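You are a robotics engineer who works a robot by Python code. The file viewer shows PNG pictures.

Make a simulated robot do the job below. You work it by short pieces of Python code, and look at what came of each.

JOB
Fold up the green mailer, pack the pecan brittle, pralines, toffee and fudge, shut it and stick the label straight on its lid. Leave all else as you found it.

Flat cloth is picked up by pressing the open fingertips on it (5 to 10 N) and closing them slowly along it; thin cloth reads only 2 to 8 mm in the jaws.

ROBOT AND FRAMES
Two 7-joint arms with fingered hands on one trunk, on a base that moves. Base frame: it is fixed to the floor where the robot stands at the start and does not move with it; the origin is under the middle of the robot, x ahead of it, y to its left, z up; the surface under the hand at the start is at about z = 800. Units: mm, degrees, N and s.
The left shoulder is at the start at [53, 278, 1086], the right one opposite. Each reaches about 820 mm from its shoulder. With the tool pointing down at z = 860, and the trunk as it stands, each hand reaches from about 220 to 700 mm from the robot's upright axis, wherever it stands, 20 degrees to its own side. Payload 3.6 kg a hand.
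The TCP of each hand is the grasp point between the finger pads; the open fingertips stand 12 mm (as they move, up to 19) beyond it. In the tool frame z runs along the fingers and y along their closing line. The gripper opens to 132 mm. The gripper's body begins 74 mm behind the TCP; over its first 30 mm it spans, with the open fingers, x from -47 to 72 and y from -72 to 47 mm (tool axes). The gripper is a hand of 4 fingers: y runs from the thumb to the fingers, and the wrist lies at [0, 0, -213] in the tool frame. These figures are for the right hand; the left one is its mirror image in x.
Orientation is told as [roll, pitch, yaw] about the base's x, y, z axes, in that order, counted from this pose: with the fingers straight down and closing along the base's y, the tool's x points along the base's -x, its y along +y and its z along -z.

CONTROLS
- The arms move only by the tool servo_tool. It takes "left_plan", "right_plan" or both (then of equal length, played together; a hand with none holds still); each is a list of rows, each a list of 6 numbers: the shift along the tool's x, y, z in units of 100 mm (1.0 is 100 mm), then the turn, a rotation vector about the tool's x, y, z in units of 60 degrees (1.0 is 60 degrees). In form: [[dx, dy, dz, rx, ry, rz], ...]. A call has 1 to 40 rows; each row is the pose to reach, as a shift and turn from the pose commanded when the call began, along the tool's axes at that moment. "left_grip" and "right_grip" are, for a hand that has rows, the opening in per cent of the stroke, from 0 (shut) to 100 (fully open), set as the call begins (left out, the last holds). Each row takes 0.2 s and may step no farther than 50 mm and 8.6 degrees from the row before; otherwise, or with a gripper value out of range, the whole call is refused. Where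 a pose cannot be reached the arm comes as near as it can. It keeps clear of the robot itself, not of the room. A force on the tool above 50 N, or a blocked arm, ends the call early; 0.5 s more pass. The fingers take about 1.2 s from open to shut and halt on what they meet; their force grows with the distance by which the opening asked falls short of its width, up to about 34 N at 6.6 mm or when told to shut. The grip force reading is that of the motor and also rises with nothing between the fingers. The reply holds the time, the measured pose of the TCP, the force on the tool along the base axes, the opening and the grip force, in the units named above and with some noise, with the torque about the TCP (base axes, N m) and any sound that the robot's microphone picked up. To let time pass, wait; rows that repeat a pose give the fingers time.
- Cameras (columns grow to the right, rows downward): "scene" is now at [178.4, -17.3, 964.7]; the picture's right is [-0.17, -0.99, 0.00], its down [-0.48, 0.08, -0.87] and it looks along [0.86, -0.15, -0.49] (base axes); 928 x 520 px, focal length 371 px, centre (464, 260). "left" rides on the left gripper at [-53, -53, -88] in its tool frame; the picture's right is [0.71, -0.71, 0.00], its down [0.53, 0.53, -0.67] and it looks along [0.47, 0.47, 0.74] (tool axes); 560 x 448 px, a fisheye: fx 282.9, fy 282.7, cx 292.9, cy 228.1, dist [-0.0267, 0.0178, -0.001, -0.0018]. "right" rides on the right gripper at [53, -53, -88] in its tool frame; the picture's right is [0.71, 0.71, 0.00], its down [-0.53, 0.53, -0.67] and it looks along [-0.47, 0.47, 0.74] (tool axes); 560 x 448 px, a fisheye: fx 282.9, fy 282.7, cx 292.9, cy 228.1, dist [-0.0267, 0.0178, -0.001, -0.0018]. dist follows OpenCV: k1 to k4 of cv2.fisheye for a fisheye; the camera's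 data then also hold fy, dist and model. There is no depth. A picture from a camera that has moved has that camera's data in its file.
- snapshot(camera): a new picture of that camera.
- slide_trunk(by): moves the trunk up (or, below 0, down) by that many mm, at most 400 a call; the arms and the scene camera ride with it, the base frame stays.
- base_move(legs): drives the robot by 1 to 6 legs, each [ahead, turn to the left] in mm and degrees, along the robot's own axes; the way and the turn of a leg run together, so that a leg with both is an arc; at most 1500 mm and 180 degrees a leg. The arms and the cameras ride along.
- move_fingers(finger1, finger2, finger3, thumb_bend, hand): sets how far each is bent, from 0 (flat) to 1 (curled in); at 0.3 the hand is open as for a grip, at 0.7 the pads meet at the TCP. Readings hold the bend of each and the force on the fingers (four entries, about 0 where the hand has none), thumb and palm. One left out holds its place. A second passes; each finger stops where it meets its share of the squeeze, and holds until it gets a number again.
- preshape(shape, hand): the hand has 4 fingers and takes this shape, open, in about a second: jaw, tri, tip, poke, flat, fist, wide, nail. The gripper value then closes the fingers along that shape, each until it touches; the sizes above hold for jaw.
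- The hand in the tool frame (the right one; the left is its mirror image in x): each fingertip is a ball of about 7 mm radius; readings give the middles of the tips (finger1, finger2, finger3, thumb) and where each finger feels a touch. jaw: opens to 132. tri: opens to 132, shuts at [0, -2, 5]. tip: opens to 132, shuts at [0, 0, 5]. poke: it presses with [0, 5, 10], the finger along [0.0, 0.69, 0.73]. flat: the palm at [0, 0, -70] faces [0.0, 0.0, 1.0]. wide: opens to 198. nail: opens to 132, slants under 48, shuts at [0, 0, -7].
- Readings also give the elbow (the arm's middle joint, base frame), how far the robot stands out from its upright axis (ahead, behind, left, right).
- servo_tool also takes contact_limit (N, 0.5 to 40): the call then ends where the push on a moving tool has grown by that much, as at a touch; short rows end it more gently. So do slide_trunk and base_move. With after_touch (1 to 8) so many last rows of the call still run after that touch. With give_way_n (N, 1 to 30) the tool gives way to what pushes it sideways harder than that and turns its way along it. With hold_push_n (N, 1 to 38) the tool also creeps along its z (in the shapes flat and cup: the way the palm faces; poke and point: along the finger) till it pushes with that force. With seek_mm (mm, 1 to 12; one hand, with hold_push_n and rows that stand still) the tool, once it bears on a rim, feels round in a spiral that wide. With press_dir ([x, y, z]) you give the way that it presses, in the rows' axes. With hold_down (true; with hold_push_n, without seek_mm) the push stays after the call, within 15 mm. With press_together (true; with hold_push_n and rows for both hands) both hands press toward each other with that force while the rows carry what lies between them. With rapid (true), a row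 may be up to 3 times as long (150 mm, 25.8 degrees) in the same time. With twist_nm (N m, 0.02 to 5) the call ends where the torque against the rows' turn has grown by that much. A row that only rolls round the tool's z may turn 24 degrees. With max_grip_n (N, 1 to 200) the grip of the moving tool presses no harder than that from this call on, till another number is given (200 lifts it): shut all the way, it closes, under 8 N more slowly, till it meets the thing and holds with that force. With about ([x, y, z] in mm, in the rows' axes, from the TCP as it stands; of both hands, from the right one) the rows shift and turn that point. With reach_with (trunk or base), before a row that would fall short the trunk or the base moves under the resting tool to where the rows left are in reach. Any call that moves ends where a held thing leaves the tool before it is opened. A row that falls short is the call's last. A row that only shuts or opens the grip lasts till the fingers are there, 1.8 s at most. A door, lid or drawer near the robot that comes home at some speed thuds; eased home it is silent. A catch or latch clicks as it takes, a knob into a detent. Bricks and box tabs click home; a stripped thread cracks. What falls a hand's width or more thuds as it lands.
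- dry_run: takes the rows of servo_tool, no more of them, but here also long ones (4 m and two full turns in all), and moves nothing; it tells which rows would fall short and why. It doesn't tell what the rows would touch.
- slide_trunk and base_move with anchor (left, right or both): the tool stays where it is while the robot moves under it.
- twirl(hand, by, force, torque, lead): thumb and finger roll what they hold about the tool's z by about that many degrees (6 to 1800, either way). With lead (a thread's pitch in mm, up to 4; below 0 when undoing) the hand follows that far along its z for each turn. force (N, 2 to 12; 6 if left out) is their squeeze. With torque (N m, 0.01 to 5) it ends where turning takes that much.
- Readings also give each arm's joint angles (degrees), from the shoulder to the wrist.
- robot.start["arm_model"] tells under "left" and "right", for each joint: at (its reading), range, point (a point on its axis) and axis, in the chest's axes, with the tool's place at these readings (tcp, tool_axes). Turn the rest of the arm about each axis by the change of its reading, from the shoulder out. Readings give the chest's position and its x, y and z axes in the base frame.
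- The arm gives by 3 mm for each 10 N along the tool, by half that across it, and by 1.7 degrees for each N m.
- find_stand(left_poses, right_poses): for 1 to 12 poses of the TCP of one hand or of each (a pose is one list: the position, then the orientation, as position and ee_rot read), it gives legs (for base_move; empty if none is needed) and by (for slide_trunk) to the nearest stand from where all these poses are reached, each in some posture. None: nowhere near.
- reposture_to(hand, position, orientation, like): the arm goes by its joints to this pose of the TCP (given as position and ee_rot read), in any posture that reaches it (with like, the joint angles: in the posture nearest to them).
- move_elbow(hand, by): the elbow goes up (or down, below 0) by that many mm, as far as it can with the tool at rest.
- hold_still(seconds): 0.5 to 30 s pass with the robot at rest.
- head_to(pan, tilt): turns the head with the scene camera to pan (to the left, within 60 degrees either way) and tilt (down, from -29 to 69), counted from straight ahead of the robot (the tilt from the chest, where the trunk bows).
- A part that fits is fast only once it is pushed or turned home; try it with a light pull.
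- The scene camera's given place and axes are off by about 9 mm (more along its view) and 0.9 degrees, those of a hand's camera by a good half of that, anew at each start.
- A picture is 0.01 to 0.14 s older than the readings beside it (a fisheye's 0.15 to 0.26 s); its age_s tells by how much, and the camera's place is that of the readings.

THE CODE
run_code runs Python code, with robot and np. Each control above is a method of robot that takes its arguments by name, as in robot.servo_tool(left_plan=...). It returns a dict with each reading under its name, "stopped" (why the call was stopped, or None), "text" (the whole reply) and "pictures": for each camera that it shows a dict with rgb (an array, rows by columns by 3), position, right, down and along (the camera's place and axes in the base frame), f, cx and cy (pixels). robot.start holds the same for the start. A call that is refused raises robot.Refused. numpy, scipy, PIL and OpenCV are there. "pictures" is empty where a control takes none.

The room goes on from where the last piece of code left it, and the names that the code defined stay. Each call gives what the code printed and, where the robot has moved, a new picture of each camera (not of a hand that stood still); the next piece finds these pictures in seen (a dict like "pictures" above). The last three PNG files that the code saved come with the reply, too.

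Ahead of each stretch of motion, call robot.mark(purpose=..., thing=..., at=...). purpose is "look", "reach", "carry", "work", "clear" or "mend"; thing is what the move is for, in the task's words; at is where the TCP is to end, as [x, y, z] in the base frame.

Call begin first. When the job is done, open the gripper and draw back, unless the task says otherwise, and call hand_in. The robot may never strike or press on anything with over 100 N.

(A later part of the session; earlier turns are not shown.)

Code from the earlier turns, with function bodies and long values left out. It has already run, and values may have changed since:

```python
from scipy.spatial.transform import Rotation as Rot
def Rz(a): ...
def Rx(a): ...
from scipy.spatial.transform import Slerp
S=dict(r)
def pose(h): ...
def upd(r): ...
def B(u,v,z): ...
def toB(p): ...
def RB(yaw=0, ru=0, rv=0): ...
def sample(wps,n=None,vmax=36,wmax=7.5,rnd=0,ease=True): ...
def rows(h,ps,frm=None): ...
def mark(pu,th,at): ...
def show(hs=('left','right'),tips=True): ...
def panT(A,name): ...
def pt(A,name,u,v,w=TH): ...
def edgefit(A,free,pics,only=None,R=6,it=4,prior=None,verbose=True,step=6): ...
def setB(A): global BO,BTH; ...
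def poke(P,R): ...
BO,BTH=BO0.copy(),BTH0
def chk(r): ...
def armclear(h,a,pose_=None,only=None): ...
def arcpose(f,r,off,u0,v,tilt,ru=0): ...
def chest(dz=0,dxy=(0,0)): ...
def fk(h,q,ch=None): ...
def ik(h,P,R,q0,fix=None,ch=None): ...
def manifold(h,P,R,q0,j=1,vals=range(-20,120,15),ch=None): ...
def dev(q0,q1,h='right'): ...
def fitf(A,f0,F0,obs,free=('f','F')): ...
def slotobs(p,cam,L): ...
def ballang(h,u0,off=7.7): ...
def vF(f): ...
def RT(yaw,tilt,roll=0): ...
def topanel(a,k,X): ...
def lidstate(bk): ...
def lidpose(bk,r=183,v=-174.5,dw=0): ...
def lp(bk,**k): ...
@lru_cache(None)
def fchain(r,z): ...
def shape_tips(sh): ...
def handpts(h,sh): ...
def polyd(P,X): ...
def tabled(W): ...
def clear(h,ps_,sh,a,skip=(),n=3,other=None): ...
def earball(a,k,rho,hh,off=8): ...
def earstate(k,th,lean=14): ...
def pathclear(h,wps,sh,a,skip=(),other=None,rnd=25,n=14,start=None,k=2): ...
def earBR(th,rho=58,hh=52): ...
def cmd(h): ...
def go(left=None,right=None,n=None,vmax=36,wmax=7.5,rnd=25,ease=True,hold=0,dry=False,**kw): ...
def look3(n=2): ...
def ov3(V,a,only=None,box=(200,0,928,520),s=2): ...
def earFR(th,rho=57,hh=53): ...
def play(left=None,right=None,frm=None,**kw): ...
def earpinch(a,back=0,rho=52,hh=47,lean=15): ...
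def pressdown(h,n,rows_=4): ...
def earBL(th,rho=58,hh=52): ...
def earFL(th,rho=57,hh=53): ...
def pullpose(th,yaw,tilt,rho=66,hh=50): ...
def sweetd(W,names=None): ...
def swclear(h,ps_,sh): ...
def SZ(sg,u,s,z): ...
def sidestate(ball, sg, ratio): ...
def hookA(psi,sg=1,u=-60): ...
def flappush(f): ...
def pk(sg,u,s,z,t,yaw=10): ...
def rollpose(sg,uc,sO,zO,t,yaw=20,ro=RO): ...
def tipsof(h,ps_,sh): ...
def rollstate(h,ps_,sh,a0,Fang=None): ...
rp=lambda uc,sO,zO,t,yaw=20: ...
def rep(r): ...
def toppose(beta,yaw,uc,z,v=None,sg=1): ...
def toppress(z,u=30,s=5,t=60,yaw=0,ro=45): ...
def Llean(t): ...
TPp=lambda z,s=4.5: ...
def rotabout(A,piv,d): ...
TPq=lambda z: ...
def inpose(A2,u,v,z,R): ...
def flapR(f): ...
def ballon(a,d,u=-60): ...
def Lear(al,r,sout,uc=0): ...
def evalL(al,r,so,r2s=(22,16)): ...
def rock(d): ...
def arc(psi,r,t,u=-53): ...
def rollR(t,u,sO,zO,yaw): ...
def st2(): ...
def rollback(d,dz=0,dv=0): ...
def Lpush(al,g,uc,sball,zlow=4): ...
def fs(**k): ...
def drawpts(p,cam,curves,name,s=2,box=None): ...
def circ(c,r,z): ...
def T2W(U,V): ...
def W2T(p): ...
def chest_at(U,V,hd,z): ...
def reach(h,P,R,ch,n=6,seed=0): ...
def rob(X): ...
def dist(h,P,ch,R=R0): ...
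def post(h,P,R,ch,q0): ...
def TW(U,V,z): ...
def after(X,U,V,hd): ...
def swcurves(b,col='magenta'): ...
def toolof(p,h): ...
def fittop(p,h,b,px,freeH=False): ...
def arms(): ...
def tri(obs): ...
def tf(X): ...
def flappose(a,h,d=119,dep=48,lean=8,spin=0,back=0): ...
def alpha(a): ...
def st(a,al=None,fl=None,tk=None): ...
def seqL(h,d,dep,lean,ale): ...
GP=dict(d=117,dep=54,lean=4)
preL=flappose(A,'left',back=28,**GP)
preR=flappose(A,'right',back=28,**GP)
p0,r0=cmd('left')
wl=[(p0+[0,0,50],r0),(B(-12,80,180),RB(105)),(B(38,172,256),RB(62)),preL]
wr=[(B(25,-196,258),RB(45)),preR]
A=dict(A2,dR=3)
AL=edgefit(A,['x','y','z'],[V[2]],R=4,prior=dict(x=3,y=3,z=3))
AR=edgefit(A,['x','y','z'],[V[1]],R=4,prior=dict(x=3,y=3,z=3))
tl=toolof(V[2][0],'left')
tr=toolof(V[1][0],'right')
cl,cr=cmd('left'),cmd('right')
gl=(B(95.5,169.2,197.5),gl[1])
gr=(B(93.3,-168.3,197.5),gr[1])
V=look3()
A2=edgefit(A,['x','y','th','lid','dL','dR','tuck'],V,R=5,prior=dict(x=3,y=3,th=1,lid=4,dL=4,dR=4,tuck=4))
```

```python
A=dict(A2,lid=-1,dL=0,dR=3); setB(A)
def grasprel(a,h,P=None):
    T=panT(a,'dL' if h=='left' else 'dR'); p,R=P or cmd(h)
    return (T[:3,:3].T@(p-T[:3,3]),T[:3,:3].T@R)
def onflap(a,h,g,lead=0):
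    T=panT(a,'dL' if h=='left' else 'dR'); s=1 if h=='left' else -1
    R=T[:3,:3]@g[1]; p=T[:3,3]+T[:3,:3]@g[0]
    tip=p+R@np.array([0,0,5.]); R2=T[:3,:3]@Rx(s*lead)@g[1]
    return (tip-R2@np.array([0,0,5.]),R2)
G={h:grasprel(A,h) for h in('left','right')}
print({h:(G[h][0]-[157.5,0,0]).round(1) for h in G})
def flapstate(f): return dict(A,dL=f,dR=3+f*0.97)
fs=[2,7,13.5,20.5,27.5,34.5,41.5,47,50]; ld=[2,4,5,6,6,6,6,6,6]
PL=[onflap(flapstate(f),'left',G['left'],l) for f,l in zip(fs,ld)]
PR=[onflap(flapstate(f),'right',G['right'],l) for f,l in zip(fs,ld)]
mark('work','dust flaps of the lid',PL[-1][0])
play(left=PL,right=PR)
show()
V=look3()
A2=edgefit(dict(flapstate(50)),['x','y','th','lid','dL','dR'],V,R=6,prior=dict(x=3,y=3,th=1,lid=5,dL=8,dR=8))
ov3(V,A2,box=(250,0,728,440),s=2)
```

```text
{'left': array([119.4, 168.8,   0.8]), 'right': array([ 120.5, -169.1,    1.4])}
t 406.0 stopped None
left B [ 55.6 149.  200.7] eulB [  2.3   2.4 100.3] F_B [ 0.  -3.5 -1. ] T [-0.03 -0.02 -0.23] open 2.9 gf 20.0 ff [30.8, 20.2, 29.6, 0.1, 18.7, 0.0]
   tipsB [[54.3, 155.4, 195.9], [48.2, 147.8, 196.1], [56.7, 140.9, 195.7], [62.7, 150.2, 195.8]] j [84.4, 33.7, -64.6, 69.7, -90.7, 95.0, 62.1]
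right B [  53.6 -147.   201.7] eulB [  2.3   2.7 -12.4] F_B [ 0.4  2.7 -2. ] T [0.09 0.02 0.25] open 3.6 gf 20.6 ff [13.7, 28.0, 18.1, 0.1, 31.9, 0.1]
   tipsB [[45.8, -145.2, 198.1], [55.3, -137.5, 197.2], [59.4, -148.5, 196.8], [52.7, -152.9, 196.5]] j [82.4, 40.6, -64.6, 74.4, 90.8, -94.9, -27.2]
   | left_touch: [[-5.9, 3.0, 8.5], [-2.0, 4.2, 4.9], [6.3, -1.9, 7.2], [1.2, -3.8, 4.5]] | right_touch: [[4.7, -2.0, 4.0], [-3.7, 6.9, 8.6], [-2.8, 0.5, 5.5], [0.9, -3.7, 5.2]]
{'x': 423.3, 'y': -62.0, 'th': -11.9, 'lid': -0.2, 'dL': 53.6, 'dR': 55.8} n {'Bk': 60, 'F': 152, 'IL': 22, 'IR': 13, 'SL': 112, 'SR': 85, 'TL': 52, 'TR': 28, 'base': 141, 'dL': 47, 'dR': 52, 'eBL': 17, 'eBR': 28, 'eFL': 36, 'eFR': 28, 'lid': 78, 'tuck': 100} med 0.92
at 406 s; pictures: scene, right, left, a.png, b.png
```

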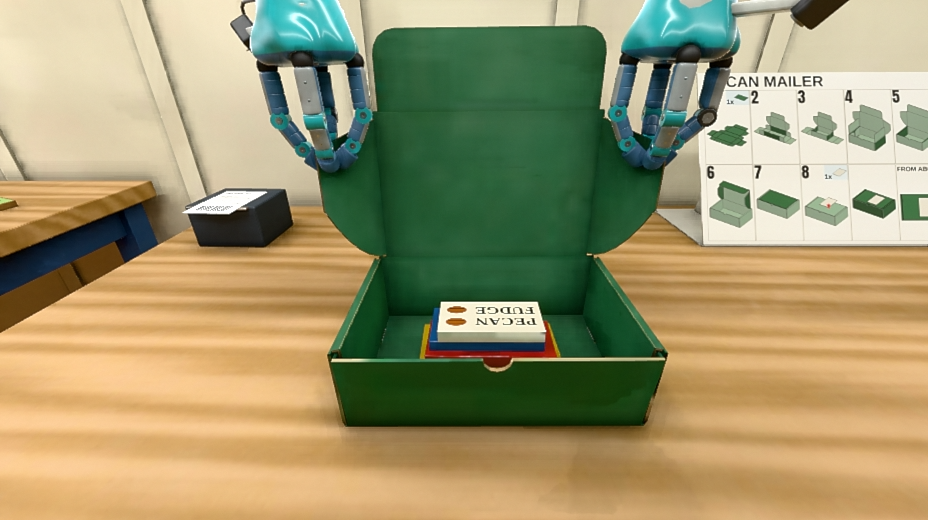

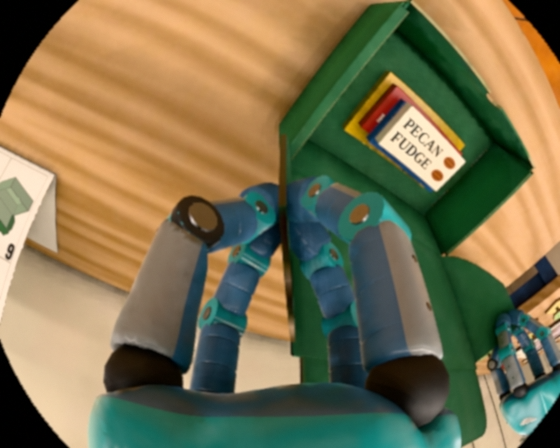

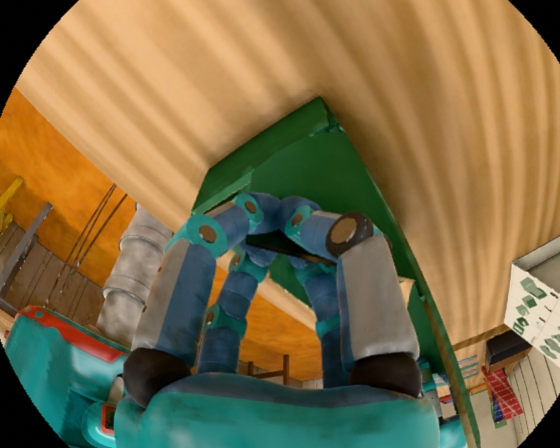

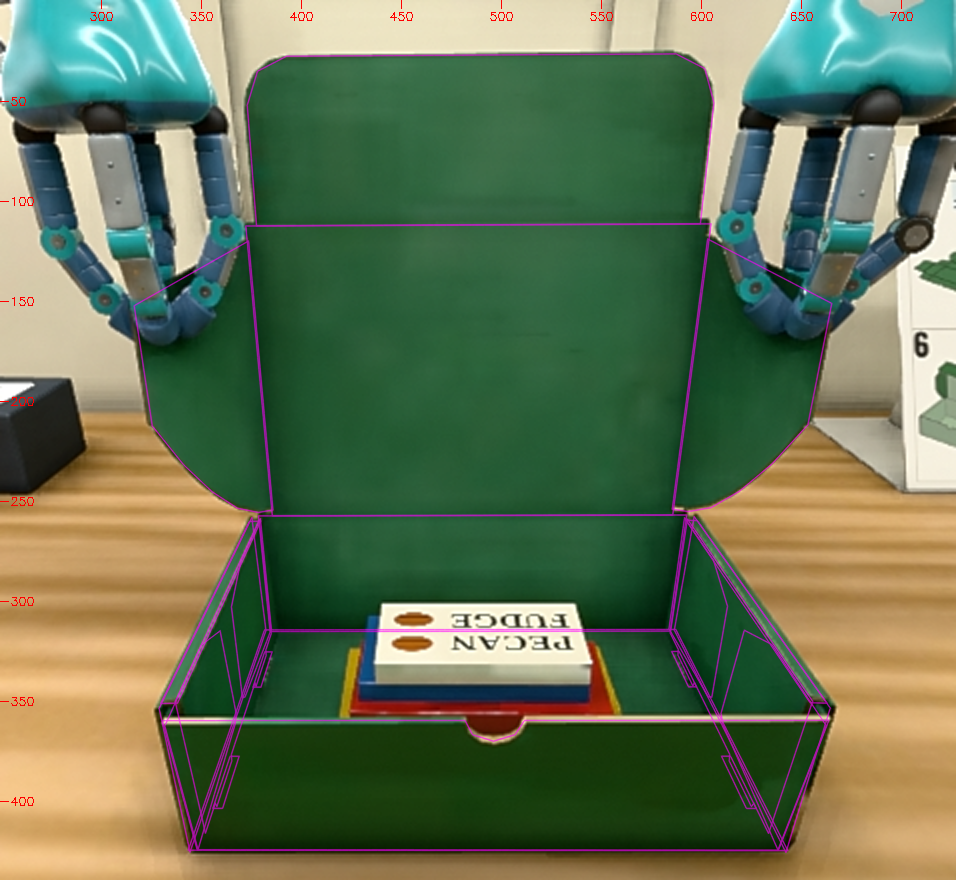

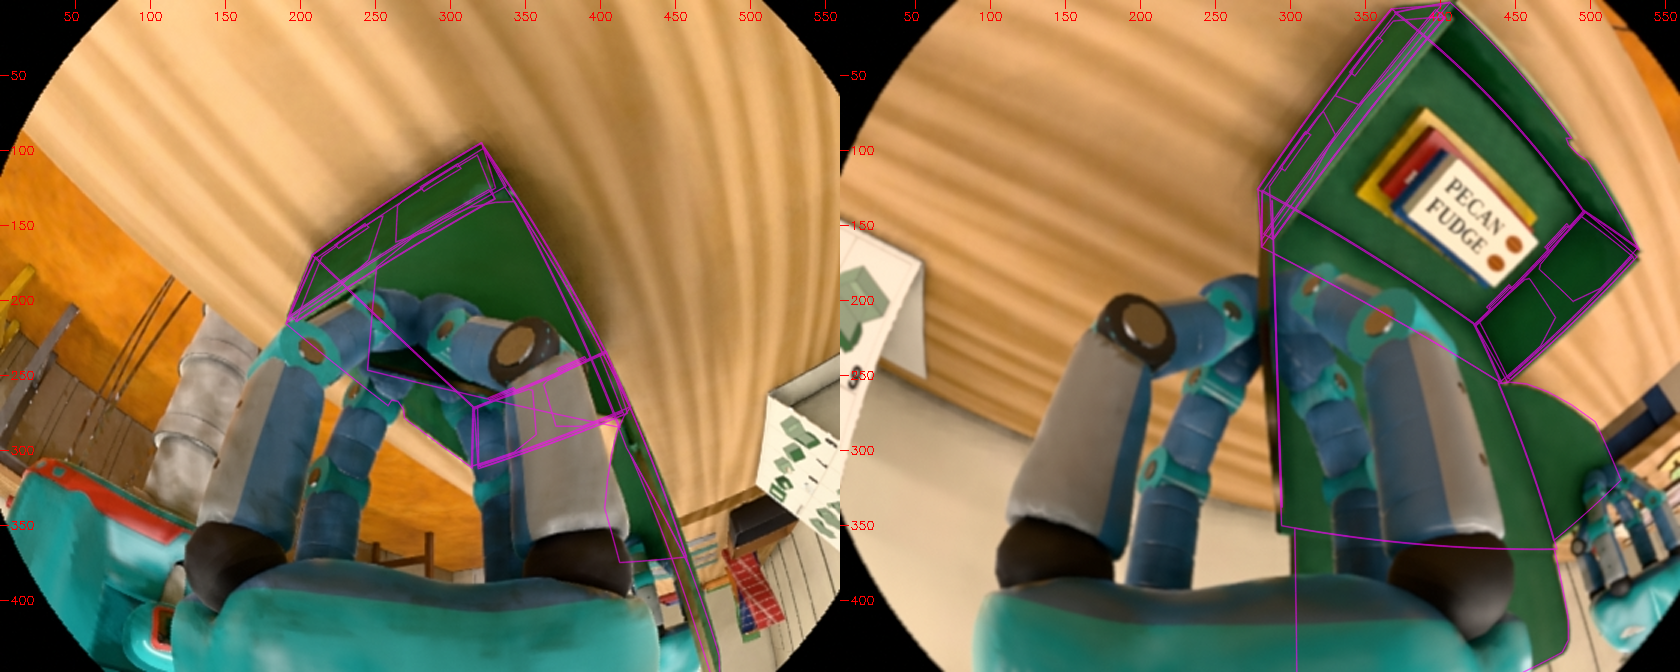

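```python
A['x']+=1.0; A['y']-=0.2; A['z']=799.0
def stt(f,al): 
    a=flapstate(f); a['lid']=180-a['Bk']-al; return a
al0=alpha(A)
seq=[(54,al0,5),(61,al0,4),(69,al0,3),(77,al0,2),(85,al0-1,2),(91,al0-4,2),(96,al0-9,2),(98,al0-15,1.5),(98,al0-21,1.5),(98,al0-26,1.5),(98,al0-28,1.5)]
PL=[onflap(stt(f,al),'left',G['left'],l) for f,al,l in seq]
PR=[onflap(stt(f,al),'right',G['right'],l) for f,al,l in seq]
mark('work','dust flaps of the lid',PL[-1][0])
play(left=PL,right=PR)
show()
V=look3()
A2=edgefit(dict(stt(98,al0-28),z=800),['x','y','th','lid','dL','dR','Bk','tuck'],V,R=6,prior=dict(x=3,y=3,th=1,lid=5,dL=5,dR=5,Bk=3,tuck=3))
print(alpha(A2))
ov3(V,A2,box=(250,0,728,440),s=2)
```

```text
t 408.7 stopped None
left B [ -9.5 108.2 168. ] eulB [-16.8  21.4 141.2] F_B [-0.5 -1.3  2.7] T [ 0.04  0.03 -0.1 ] open 2.5 gf 20.5 ff [27.2, 21.8, 23.9, 0.1, 19.5, 0.0]
   tipsB [[-12.3, 112.2, 161.6], [-11.3, 102.5, 161.6], [-1.3, 103.5, 166.2], [-3.6, 114.3, 165.9]] j [81.0, 38.1, -73.1, 110.4, -121.0, 88.0, 142.9]
right B [ -10.2 -106.7  167.1] eulB [ 22.4 -15.7 -58.1] F_B [-1.8  0.1 -0.5] T [0.06 0.04 0.13] open 3.6 gf 19.6 ff [17.6, 22.8, 22.5, 0.1, 28.7, 0.0]
   tipsB [[-12.5, -100.4, 161.4], [-1.7, -101.8, 166.2], [-5.2, -112.1, 164.5], [-12.2, -110.9, 160.6]] j [79.8, 46.2, -73.9, 115.7, 59.6, -85.6, 52.5]
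   | left_touch: [[-5.2, 1.9, 6.8], [-1.5, 3.9, 5.8], [6.4, -2.8, 7.1], [1.5, -3.6, 6.0]] | right_touch: [[6.0, -3.0, 5.6], [-2.5, 5.8, 6.8], [-4.5, 0.4, 5.4], [1.5, -4.2, 4.4]]
{'x': 423.1, 'y': -62.6, 'th': -11.9, 'lid': 26.5, 'dL': 98.1, 'dR': 99.2, 'Bk': 85.9, 'tuck': 3.6} n {'Bk': 38, 'F': 113, 'IL': 0, 'IR': 9, 'SL': 96, 'SR': 64, 'TL': 28, 'TR': 51, 'base': 73, 'dL': 43, 'dR': 27, 'eBL': 13, 'eBR': 5, 'eFL': 24, 'eFR': 12, 'lid': 43, 'tuck': 43} med 0.39
67.61551695331329
at 409 s; pictures: scene, right, left, a.png, b.png
```

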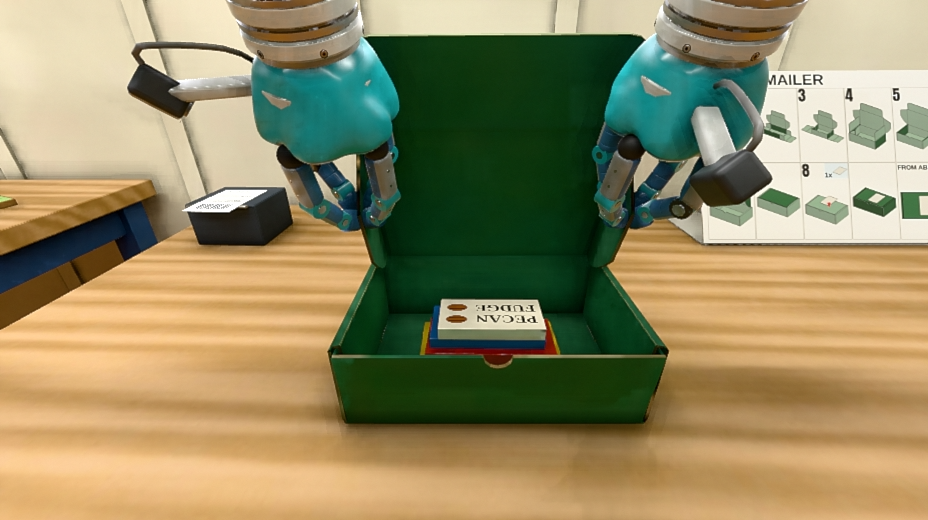

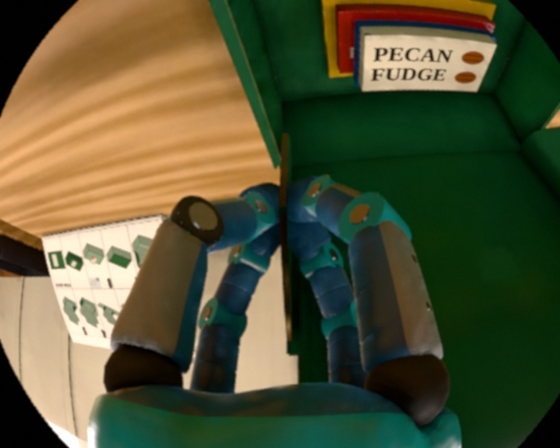

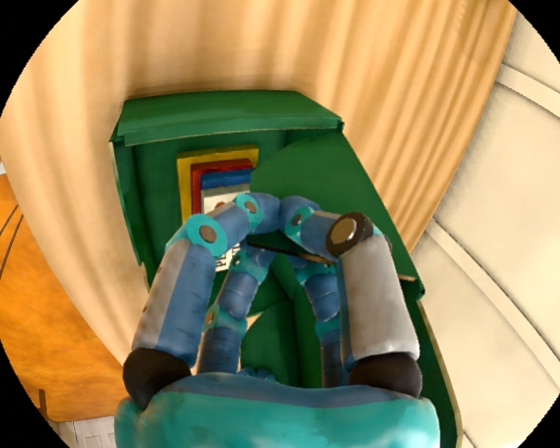

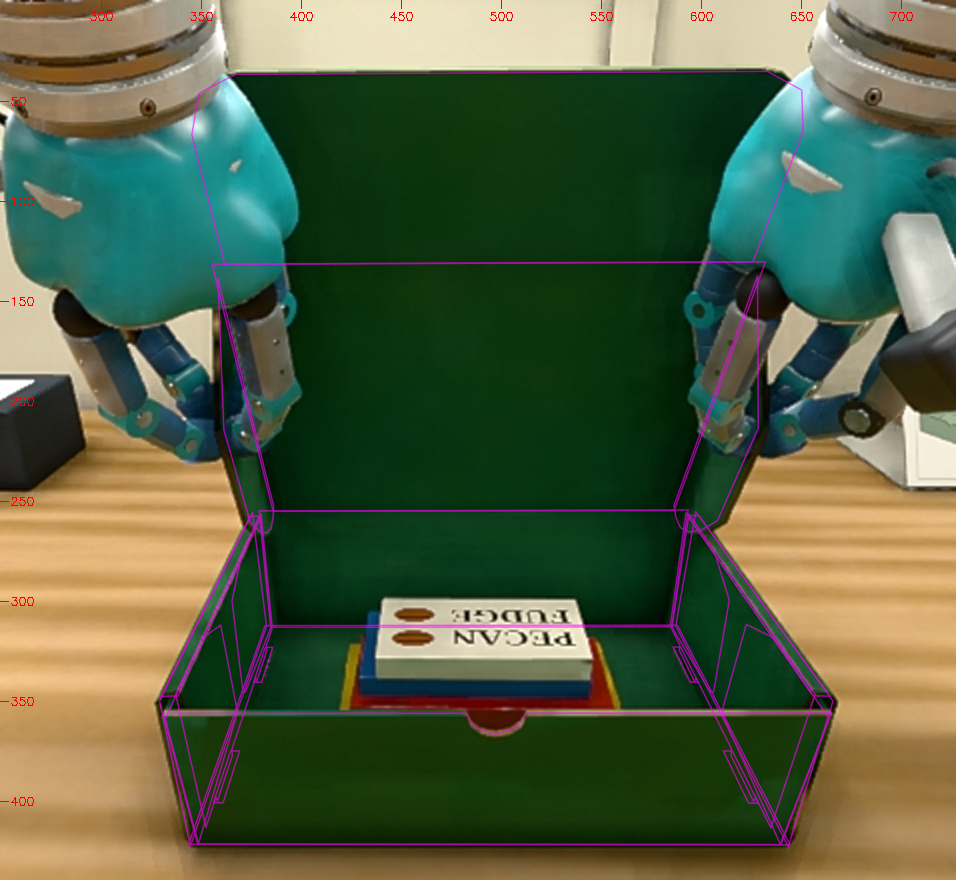

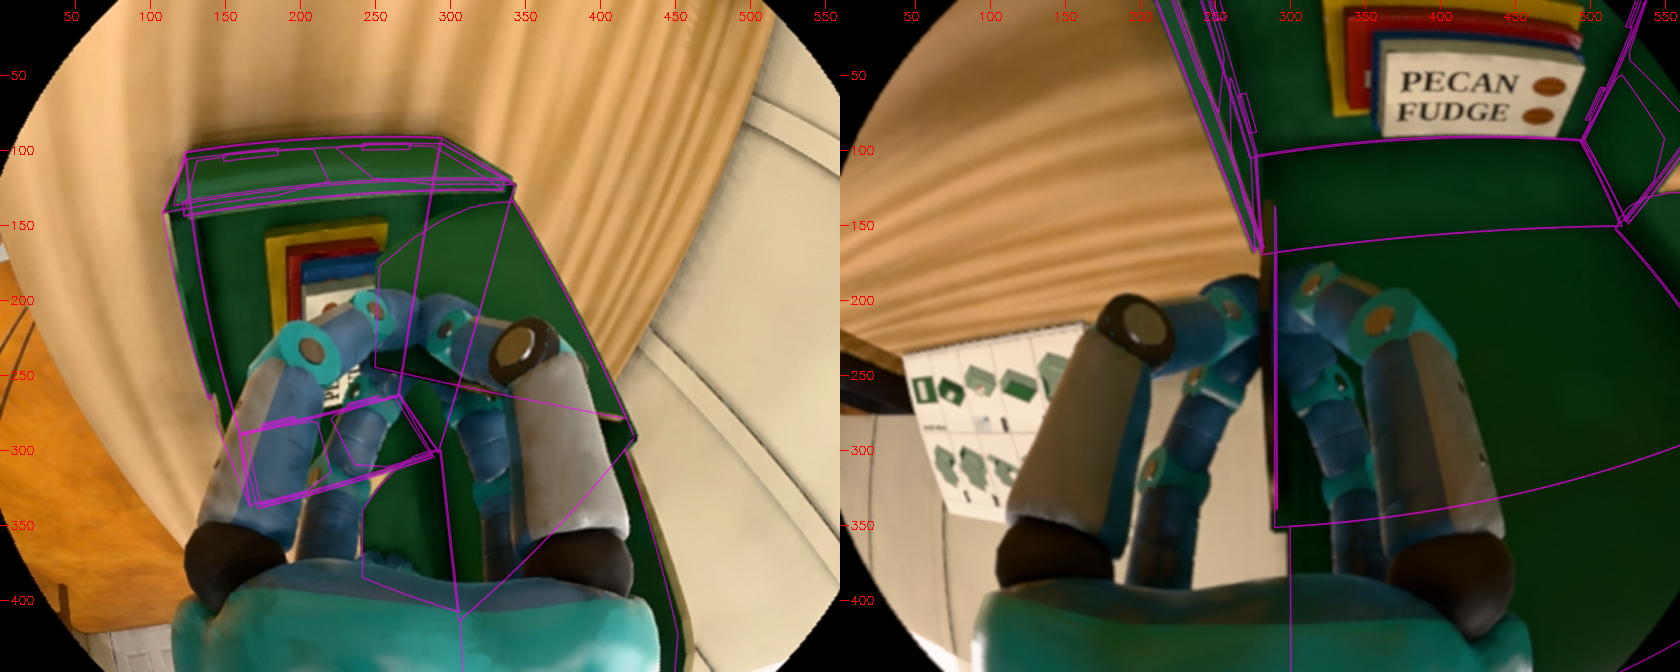

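```python
A['z']=799.3
als=[al0-30,al0-35,al0-41,al0-47,al0-52,al0-55,al0-56]
fl=[98,98,98,97,96,95,95]
PL=[onflap(stt(f,al),'left',G['left'],1.5) for f,al in zip(fl,als)]
PR=[onflap(stt(f,al),'right',G['right'],1.5) for f,al in zip(fl,als)]
print(np.round(als,1))
print(robot.dry_run(left_plan=rows('left',PL,cmd('left')),right_plan=rows('right',PR,cmd('right')))['text'])
a=stt(fl[-1],als[-1])
for h,P in(('left',PL),('right',PR)):
    q=np.array(S[h+'_joint angles'],float)
    for p in P: q,e=ik(h,*p,q)
    print(h,toB(P[-1][0]).round(1),q.round(0),e,clear(h,P[-1],1,a,skip=[('tip','d'+h[0].upper()),('f','d'+h[0].upper())],n=3), [toB(x).round(0) for x in fk(h,q)[2][3:6]])
print(toB(V[0][0]['position']))
```

```text
[65 60 54 48 43 40 39]
every row is in reach
left fingertips at the last pose, as now bent (base frame): [[406.0, 60.0, 904.0], [404.0, 50.0, 905.0], [410.0, 49.0, 913.0], [411.0, 60.0, 912.0]]
right fingertips at the last pose, as now bent (base frame): [[360.0, -155.0, 905.0], [366.0, -157.0, 915.0], [363.0, -167.0, 911.0], [359.0, -165.0, 904.0]]
left [-39.6 110.6 110.8] [  76.   33.  -96.  123. -164.   95.  165.] 4.2029020551634423e-05 [(14.7, 'TL', 'f0l2'), (14.9, 'IL', 'f0l2'), (15.0, 'SL', 'f0l2')] [array([-151.,  377.,  326.]), array([-153.,  288.,  288.]), array([-214.,  110.,  233.])]
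right [ -40.6 -109.8  111.3] [ 69.  41. -92. 129.  11. -95.  71.] 5.121822491393606e-06 [(15.1, 'TR', 'f3l2'), (15.2, 'IR', 'f3l2'), (15.5, 'SR', 'f3l2')] [array([-168., -385.,  309.]), array([-166., -294.,  276.]), array([-215., -109.,  234.])]
[-309.61   21.42  271.2 ]
at 409 s; pictures: scene
```

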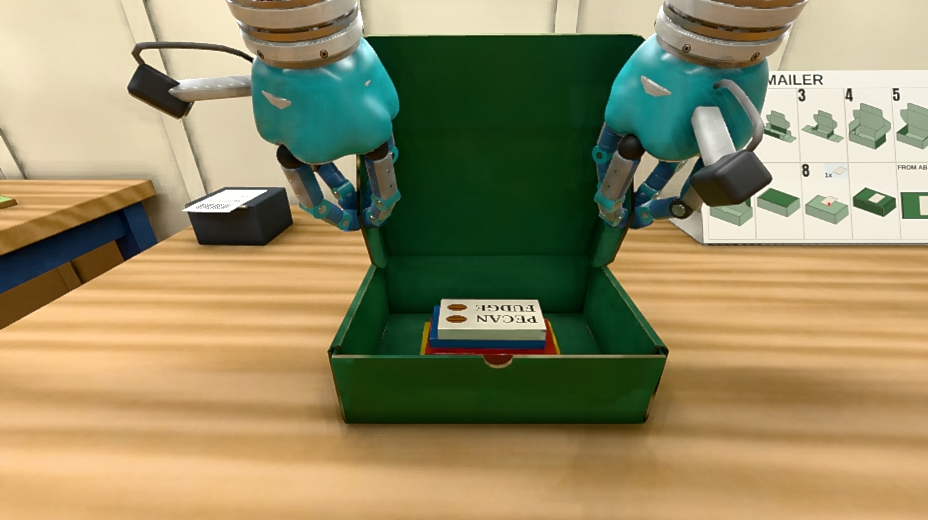

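```python
als=[65,60.5,55,49.5,45,42.2,41]
PL=[onflap(stt(f,al),'left',G['left'],1.5) for f,al in zip(fl,als)]
PR=[onflap(stt(f,al),'right',G['right'],1.5) for f,al in zip(fl,als)]
mark('work','lid of the green mailer',PL[-1][0])
play(left=PL,right=PR)
show()
V=look3()
A2=edgefit(dict(stt(95,41),z=800,x=A2['x'],y=A2['y'],tuck=0),['x','y','th','lid','dL','dR','Bk','tuck'],V,R=6,prior=dict(x=3,y=3,th=1,lid=5,dL=5,dR=5,Bk=3,tuck=3))
print(alpha(A2))
ov3(V,A2,box=(250,40,728,440),s=2)
```

```text
t 410.6 stopped None
left B [-38.9 111.6 116.8] eulB [-40.3  38.1 126.2] F_B [ 0.6 -0.3  1.4] T [ 0.02  0.   -0.06] open 2.5 gf 19.9 ff [25.4, 22.7, 21.2, 0.0, 20.7, 0.1]
   tipsB [[-38.4, 115.9, 110.0], [-37.9, 106.1, 110.0], [-31.0, 106.4, 118.5], [-32.5, 117.4, 117.7]] j [73.7, 34.1, -90.4, 124.3, -162.3, 96.4, 160.1]
right B [ -40.3 -110.3  116.8] eulB [ 46.  -29.5 -64.6] F_B [ 0.1 -0.4  0.4] T [-0.04 -0.04  0.11] open 3.5 gf 19.8 ff [16.2, 22.7, 22.6, 0.0, 27.7, 0.0]
   tipsB [[-40.1, -104.1, 110.4], [-31.8, -104.6, 119.6], [-34.5, -115.4, 116.8], [-39.1, -114.6, 110.3]] j [70.6, 42.4, -89.8, 129.6, 15.4, -94.3, 69.8]
   | left_touch: [[-5.0, 1.8, 7.6], [-2.1, 5.5, 6.1], [4.8, -3.2, 6.7], [2.2, -4.6, 4.8]] | right_touch: [[6.1, -3.0, 5.4], [-2.8, 6.4, 7.4], [-3.7, 0.6, 5.3], [0.3, -3.5, 4.6]]
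{'x': 424.0, 'y': -62.6, 'th': -12.0, 'lid': 53.4, 'dL': 87.0, 'dR': 96.0, 'Bk': 85.2, 'tuck': 4.7} n {'Bk': 4, 'F': 115, 'IL': 9, 'IR': 4, 'SL': 59, 'SR': 51, 'TL': 9, 'TR': 34, 'base': 102, 'dL': 26, 'dR': 16, 'eBL': 0, 'eBR': 3, 'eFL': 12, 'eFR': 17, 'lid': 42, 'tuck': 28} med 0.92
41.42037358907759
at 411 s; pictures: scene, right, left, a.png, b.png
```

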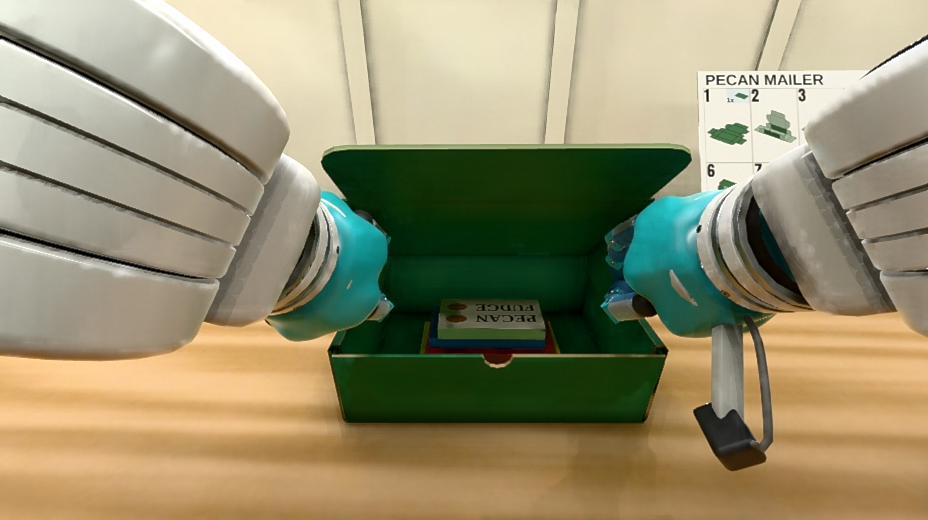

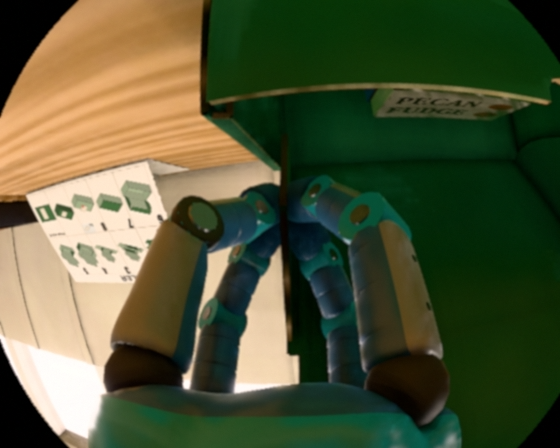

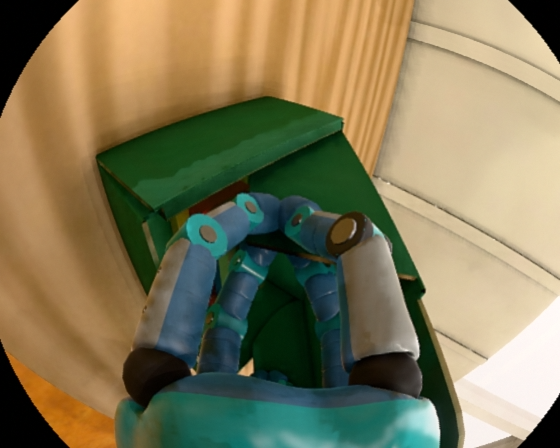

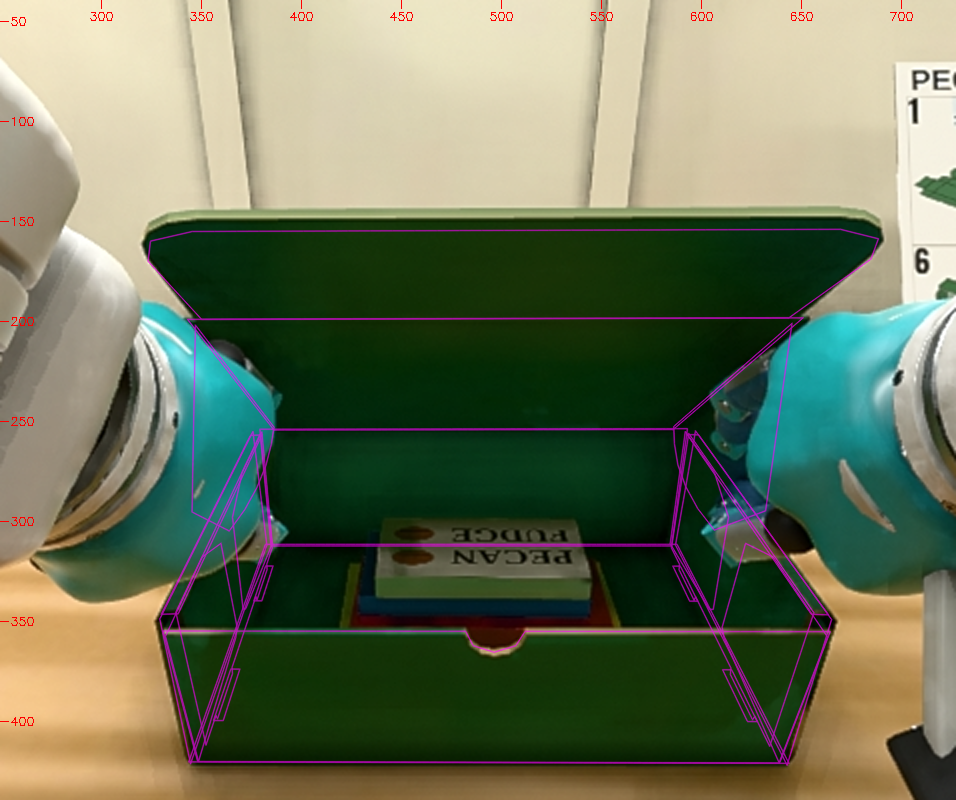

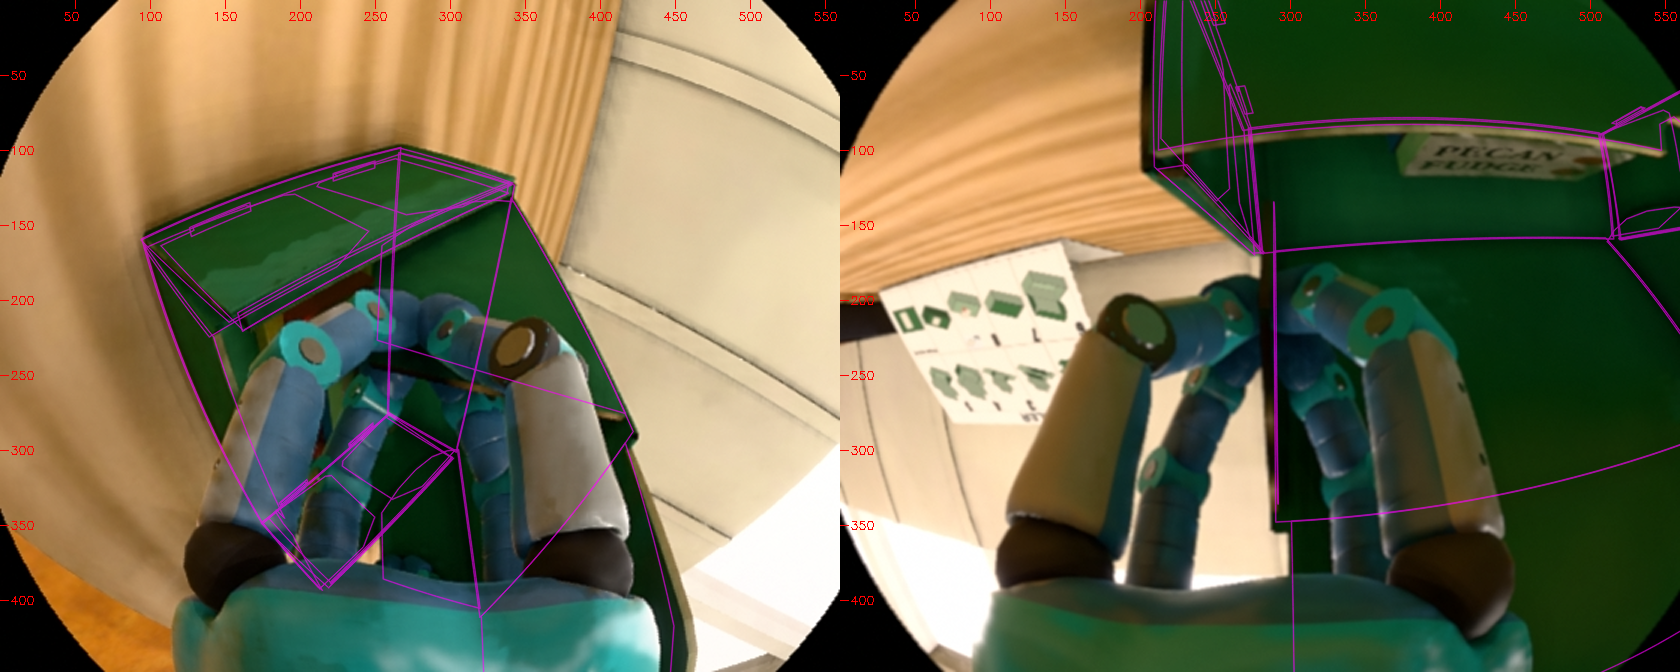

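```python
A=dict(A2,x=423.3,y=-62.4,th=-11.95,dL=95,dR=95,tuck=1,z=800); setB(A)
A['lid']=180-A['Bk']-41.3
def tipsT(h,g):
    sx=1 if h=='right' else -1; r=7+0.66*g
    return np.array([[sx*r,0,5],[0,r,5],[-sx*r,0,5],[0,-r,5]])
def onpanel(a,k,h,u,v,R,g=0,gap=0):
    # pose with the middle of the fingertips over blank point (u,v) on the OUTER face of panel k, lowest tip 'gap' off it
    T=panT(a,k); n=-T[:3,2]; P=(T@np.array([u,v,0,1.]))[:3]
    t=(tipsT(h,g)-[0,0,5])@R.T; hgt=-(t@n).min()+7+gap
    return (P+n*hgt-R@np.array([0,0,5.]),R)
cl=cmd('left')
w1=(cl[0]-cl[1]@np.array([0,0,30.])+Rz(BTH)@np.array([0,5,0]),cl[1])
RL0=RB(135,-12,10)
print('wrist offset',(Rz(-BTH)@RL0@np.array([0,0,-213])).round(0))
tgt=onpanel(A,'lid','left',157.5+112,68,RL0,25,2)
print(toB(w1[0]),toB(tgt[0]))
def mix(R1,R2,t): return Slerp([0,1],Rot.from_matrix([R1,R2]))([t]).as_matrix()[0]
wl=[w1,(B(-64,170,146),mix(cl[1],RL0,0.15)),(B(-15,165,198),mix(cl[1],RL0,0.7)),(tgt[0]+Rz(BTH)@np.array([14,10,22]),RL0),tgt]
Ar=dict(A,dL=88)
pathclear('left',wl,25,Ar,n=22,rnd=18,other=('right',pose('right'),1),k=2)
print(go(left=wl,rnd=18,dry=True))
print(sample([cl]+wl,'need',rnd=18))
```

```text
wrist offset [ 36.  44. 205.]
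[-65.87 116.18 133.25] [ 17.51  69.04 172.45]
  0 [-56. 115. 126.] [(8.3, 'dL', 'tip3'), (13.9, 'tuck', 'f2l1')]
  1 [-64. 125. 135.] [(5.2, 'dL', 'tip2'), (12.1, 'tuck', 'f2l1')]
  2 [-65. 141. 139.] [(7.5, 'tuck', 'f2l1'), (8.6, 'dL', 'tip2')]
  3 [-64. 157. 143.] [(11.9, 'tuck', 'f2l1'), (19.4, 'dL', 'f2l2')]
  4 [-61. 166. 148.] [(18.5, 'tuck', 'f2l1'), (23.2, 'lid', 'f2l1')]
  5 [-57. 169. 153.] [(21.8, 'tuck', 'f2l1'), (23.2, 'lid', 'f2l1')]
  6 [-53. 169. 158.] [(22.1, 'lid', 'f2l1'), (24.2, 'tuck', 'f2l1')]
  7 [-48. 168. 163.] [(22.3, 'lid', 'f2l2'), (23.8, 'dL', 'f2l2')]
  8 [-43. 168. 168.] [(23.8, 'lid', 'f2l2'), (24.8, 'dL', 'f2l2')]
  9 [-38. 167. 173.] [(23.5, 'tuck', 'f1l0'), (26.4, 'lid', 'f2l2')]
  10 [-33. 167. 179.] [(19.0, 'tuck', 'f1l0'), (28.8, 'dL', 'f2l2')]
  11 [-29. 166. 184.] [(16.0, 'tuck', 'f1l1'), (25.8, 'lid', 'f1l2')]
  12 [-24. 166. 189.] [(16.5, 'tuck', 'f1l1'), (24.0, 'lid', 'f1l2')]
  13 [-19. 164. 193.] [(18.6, 'tuck', 'f1l1'), (22.7, 'lid', 'f1l2')]
  14 [-13. 159. 196.] [(17.5, 'tuck', 'f1l2'), (19.3, 'lid', 'f1l2')]
  15 [ -5. 147. 197.] [(13.4, 'lid', 'tip1'), (14.2, 'tuck', 'f1l2')]
  16 [  3. 132. 197.] [(13.5, 'lid', 'tip1'), (13.9, 'dL', 'tip1')]
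  17 [ 10. 118. 196.] [(18.9, 'lid', 'tip1'), (19.8, 'dL', 'tip0')]
  18 [ 18. 103. 195.] [(18.9, 'dL', 'tip0'), (18.9, 'lid', 'tip0')]
  19 [ 26.  89. 194.] [(23.0, 'lid', 'tip0'), (24.7, 'dL', 'f0l2')]
  20 [ 25.  75. 185.] [(16.7, 'lid', 'tip0'), (22.7, 'dL', 'f0l2')]
  21 [ 18.  69. 172.] [(1.7, 'lid', 'tip0'), (12.7, 'tuck', 'f0l1')]
every row is in reach
left fingertips at the last pose, as now bent (base frame): [[450.0, 7.0, 968.0], [448.0, -3.0, 970.0], [458.0, -6.0, 968.0], [459.0, 5.0, 966.0]]
13
at 411 s; pictures: scene
```

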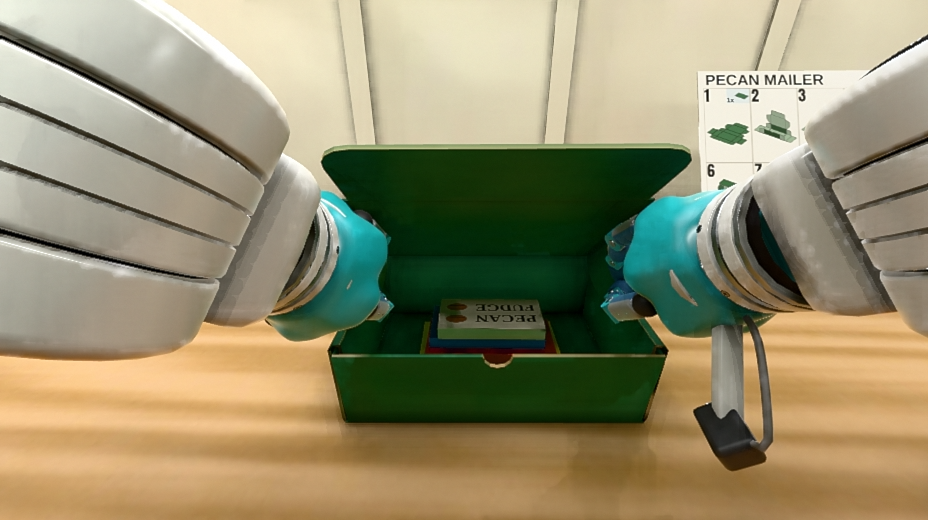

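```python
Tl=panT(A,'lid'); dl=Tl[:3,0]; dn=Tl[:3,2]; vv=Tl[:3,1]
w1=(cl[0]+34*dl+7*dn+6*vv,cl[1])
wl=[w1,(B(-67,174,139),mix(cl[1],RL0,0.12)),(B(-12,168,198),mix(cl[1],RL0,0.7)),(tgt[0]+Rz(BTH)@np.array([14,10,22]),RL0),tgt]
PL=[(cl[0]+(w1[0]-cl[0])*t,cl[1]) for t in(0.2,0.55,0.92)]
PL+=sample([PL[-1]]+wl,15,rnd=14)
for p in PL: print(toB(p[0]).round(0),clear('left',p,25,Ar,n=2))
print(robot.dry_run(left_plan=rows('left',PL,cl))['text'])
# right hand: fold of the tuck flap
def RR(beta,side=15,yaw=-45): return RB(yaw,side,-beta)
for al,th,s,beta in[(41,0,62,-5),(41,25,60,2),(41,50,57,12),(41,75,54,22),(41,100,51,32),(30,102,51,36),(22,102,48,38),(18,102,40,38)]:
    a=st(Ar,al,None,th); P=onpanel(a,'tuck','right',313+s,-25,RR(beta),0)
    Lp=onpanel(a,'lid','left',157.5+112,68,RL0,25,0)
    print(al,th,toB(P[0]).round(0),'wrist',toB(P[0]+P[1]@np.array([0,0,-213])).round(0),clear('right',P,0,a,skip=[('tip','tuck')],n=3,other=('left',Lp,25)),'tip',toB(pt(a,'tuck',386,0,0)).round(0))
```

```text
[-48. 113. 119.] [(4.1, 'dL', 'tip0'), (13.9, 'SL', 'f0l2')]
[-58. 115. 125.] [(8.5, 'dL', 'tip3'), (16.8, 'tuck', 'f2l1')]
[-70. 117. 131.] [(13.5, 'dL', 'tip2'), (19.2, 'tuck', 'f2l1')]
[-71. 125. 133.] [(11.0, 'dL', 'tip2'), (18.0, 'tuck', 'f2l1')]
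[-70. 146. 136.] [(13.8, 'dL', 'tip2'), (14.1, 'tuck', 'f2l1')]
[-66. 170. 140.] [(24.5, 'tuck', 'f2l1'), (28.8, 'dL', 'f2l2')]
[-58. 173. 149.] [(25.4, 'tuck', 'f2l1'), (27.0, 'lid', 'f2l1')]
[-50. 172. 157.] [(24.5, 'lid', 'f2l1'), (26.5, 'dL', 'f2l2')]
[-42. 171. 166.] [(26.7, 'lid', 'f2l2'), (27.2, 'dL', 'f2l2')]
[-33. 170. 175.] [(23.2, 'tuck', 'f1l0'), (31.0, 'dL', 'f2l2')]
[-25. 169. 184.] [(18.9, 'tuck', 'f1l1'), (26.5, 'lid', 'f1l2')]
[-17. 168. 193.] [(22.6, 'tuck', 'f1l1'), (25.5, 'lid', 'f1l2')]
[ -7. 157. 198.] [(19.6, 'lid', 'f1l2'), (19.6, 'tuck', 'f1l2')]
[  5. 133. 197.] [(15.1, 'dL', 'tip1'), (15.1, 'lid', 'tip1')]
[ 17. 110. 196.] [(19.2, 'dL', 'tip0'), (19.2, 'lid', 'tip0')]
[ 28.  86. 194.] [(24.2, 'lid', 'tip0'), (26.7, 'dL', 'f0l2')]
[ 22.  72. 180.] [(10.3, 'lid', 'tip0'), (18.7, 'dL', 'f0l2')]
[ 18.  69. 172.] [(1.7, 'lid', 'tip0'), (12.7, 'tuck', 'f0l1')]
every row is in reach
left fingertips at the last pose, as now bent (base frame): [[450.0, 7.0, 968.0], [448.0, -3.0, 970.0], [458.0, -6.0, 968.0], [459.0, 5.0, 966.0]]
41 0 [-69. -26. 234.] wrist [-51. -81. 439.] [(0.1, 'tuck', 'f3l2'), (50.8, 'lid', 'tip2'), (61.2, 'other', 'f1l1')] tip [-85.   0. 228.]
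41 25 [-86. -26. 211.] wrist [-93. -81. 417.] [(1.5, 'tuck', 'f3l2'), (45.4, 'lid', 'f2l2'), (65.6, 'other', 'f1l1')] tip [-101.   -0.  201.]
41 50 [-89. -26. 185.] wrist [-132.  -81.  386.] [(2.5, 'tuck', 'f3l2'), (38.1, 'lid', 'f2l1'), (67.5, 'other', 'f1l1')] tip [-103.    0.  169.]
41 75 [-83. -26. 162.] wrist [-160.  -81.  353.] [(1.9, 'tuck', 'f2l2'), (30.5, 'lid', 'f2l1'), (65.8, 'dR', 'f2l1')] tip [-92.   0. 140.]
41 100 [-69. -26. 146.] wrist [-178.  -81.  320.] [(0.8, 'tuck', 'f2l2'), (21.7, 'lid', 'f2l1'), (54.2, 'F', 'f3l2')] tip [-69.   0. 118.]
30 102 [-78. -26. 114.] wrist [-199.  -81.  281.] [(0.1, 'tuck', 'f2l2'), (16.5, 'lid', 'f2l1'), (21.6, 'F', 'f3l2')] tip [-71.   0.  86.]
22 102 [-81. -26.  95.] wrist [-207.  -81.  257.] [(-0.3, 'tuck', 'f2l2'), (1.3, 'F', 'f3l2'), (11.5, 'lid', 'f2l1')] tip [-71.   0.  64.]
18 102 [-80. -26.  91.] wrist [-207.  -81.  253.] [(-2.1, 'F', 'f3l2'), (-0.9, 'tuck', 'f2l2'), (6.2, 'lid', 'f2l1')] tip [-70.  -0.  53.]
at 411 s; pictures: scene
```

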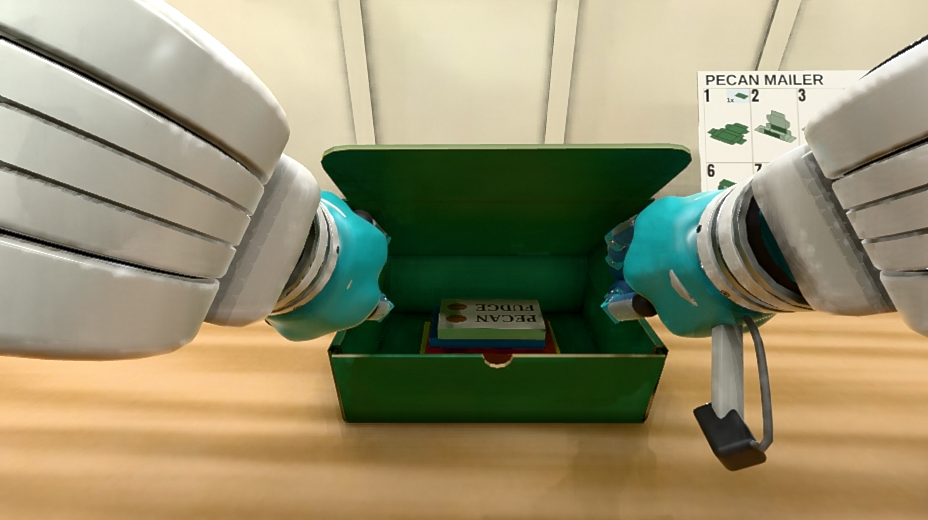

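```python
mark('clear','left dust flap',w1[0])
chk(upd(robot.servo_tool(left_plan=rows('left',[(cl[0]+2*vv,cl[1])]*2,cl),left_grip=25)))
mark('reach','lid of the green mailer',tgt[0])
play(left=PL,frm={'left':(cl[0]+2*vv,cl[1])})
show()
V=look3()
A2=edgefit(dict(Ar),['x','y','th','lid','dL','tuck'],V,R=6,prior=dict(x=2,y=2,th=1,lid=3,dL=3,tuck=4))
print(alpha(A2))
ov3(V,A2,box=(250,40,728,440),s=2)
```

```text
t 415.7 stopped None
left B [ 17.2  67.9 172.3] eulB [ 15.6   1.4 136.4] F_B [0.2 0.1 0.4] T [ 0.   -0.02  0.  ] open 33.1 gf 0.0 ff [0.0, 0.1, 0.0, 0.0, 0.0, 0.1]
   tipsB [[-1.4, 83.5, 167.6], [1.0, 50.9, 172.2], [33.1, 51.4, 168.4], [31.5, 82.1, 161.1]] j [86.5, 27.6, -72.2, 65.9, -76.3, 85.3, 99.9]
right B [ -43.  -110.   117.1] eulB [ 46.  -29.5 -64.4] F_B [-0.6 -0.3  1.6] T [-0.05 -0.03  0.05] open 3.4 gf 20.3 ff [16.9, 23.2, 23.7, 0.0, 28.2, 0.0]
   tipsB [[-42.8, -103.8, 110.7], [-34.5, -104.3, 119.9], [-37.2, -115.1, 117.1], [-41.8, -114.3, 110.6]] j [70.6, 42.4, -90.1, 129.4, 15.3, -94.1, 69.9]
   | right_touch: [[6.4, -3.0, 4.6], [-3.6, 6.3, 7.1], [-3.8, 1.1, 6.5], [0.4, -3.9, 4.3]]
{'x': 424.1, 'y': -62.5, 'th': -12.2, 'lid': 54.9, 'dL': 89.2, 'tuck': -2.8} n {'Bk': 13, 'F': 112, 'IL': 1, 'IR': 6, 'SL': 78, 'SR': 56, 'TL': 10, 'TR': 32, 'base': 104, 'dL': 14, 'dR': 27, 'eBL': 11, 'eBR': 8, 'eFL': 20, 'eFR': 14, 'lid': 40, 'tuck': 66} med 0.72
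39.91383048539211
at 416 s; pictures: scene, left, a.png, b.png
```

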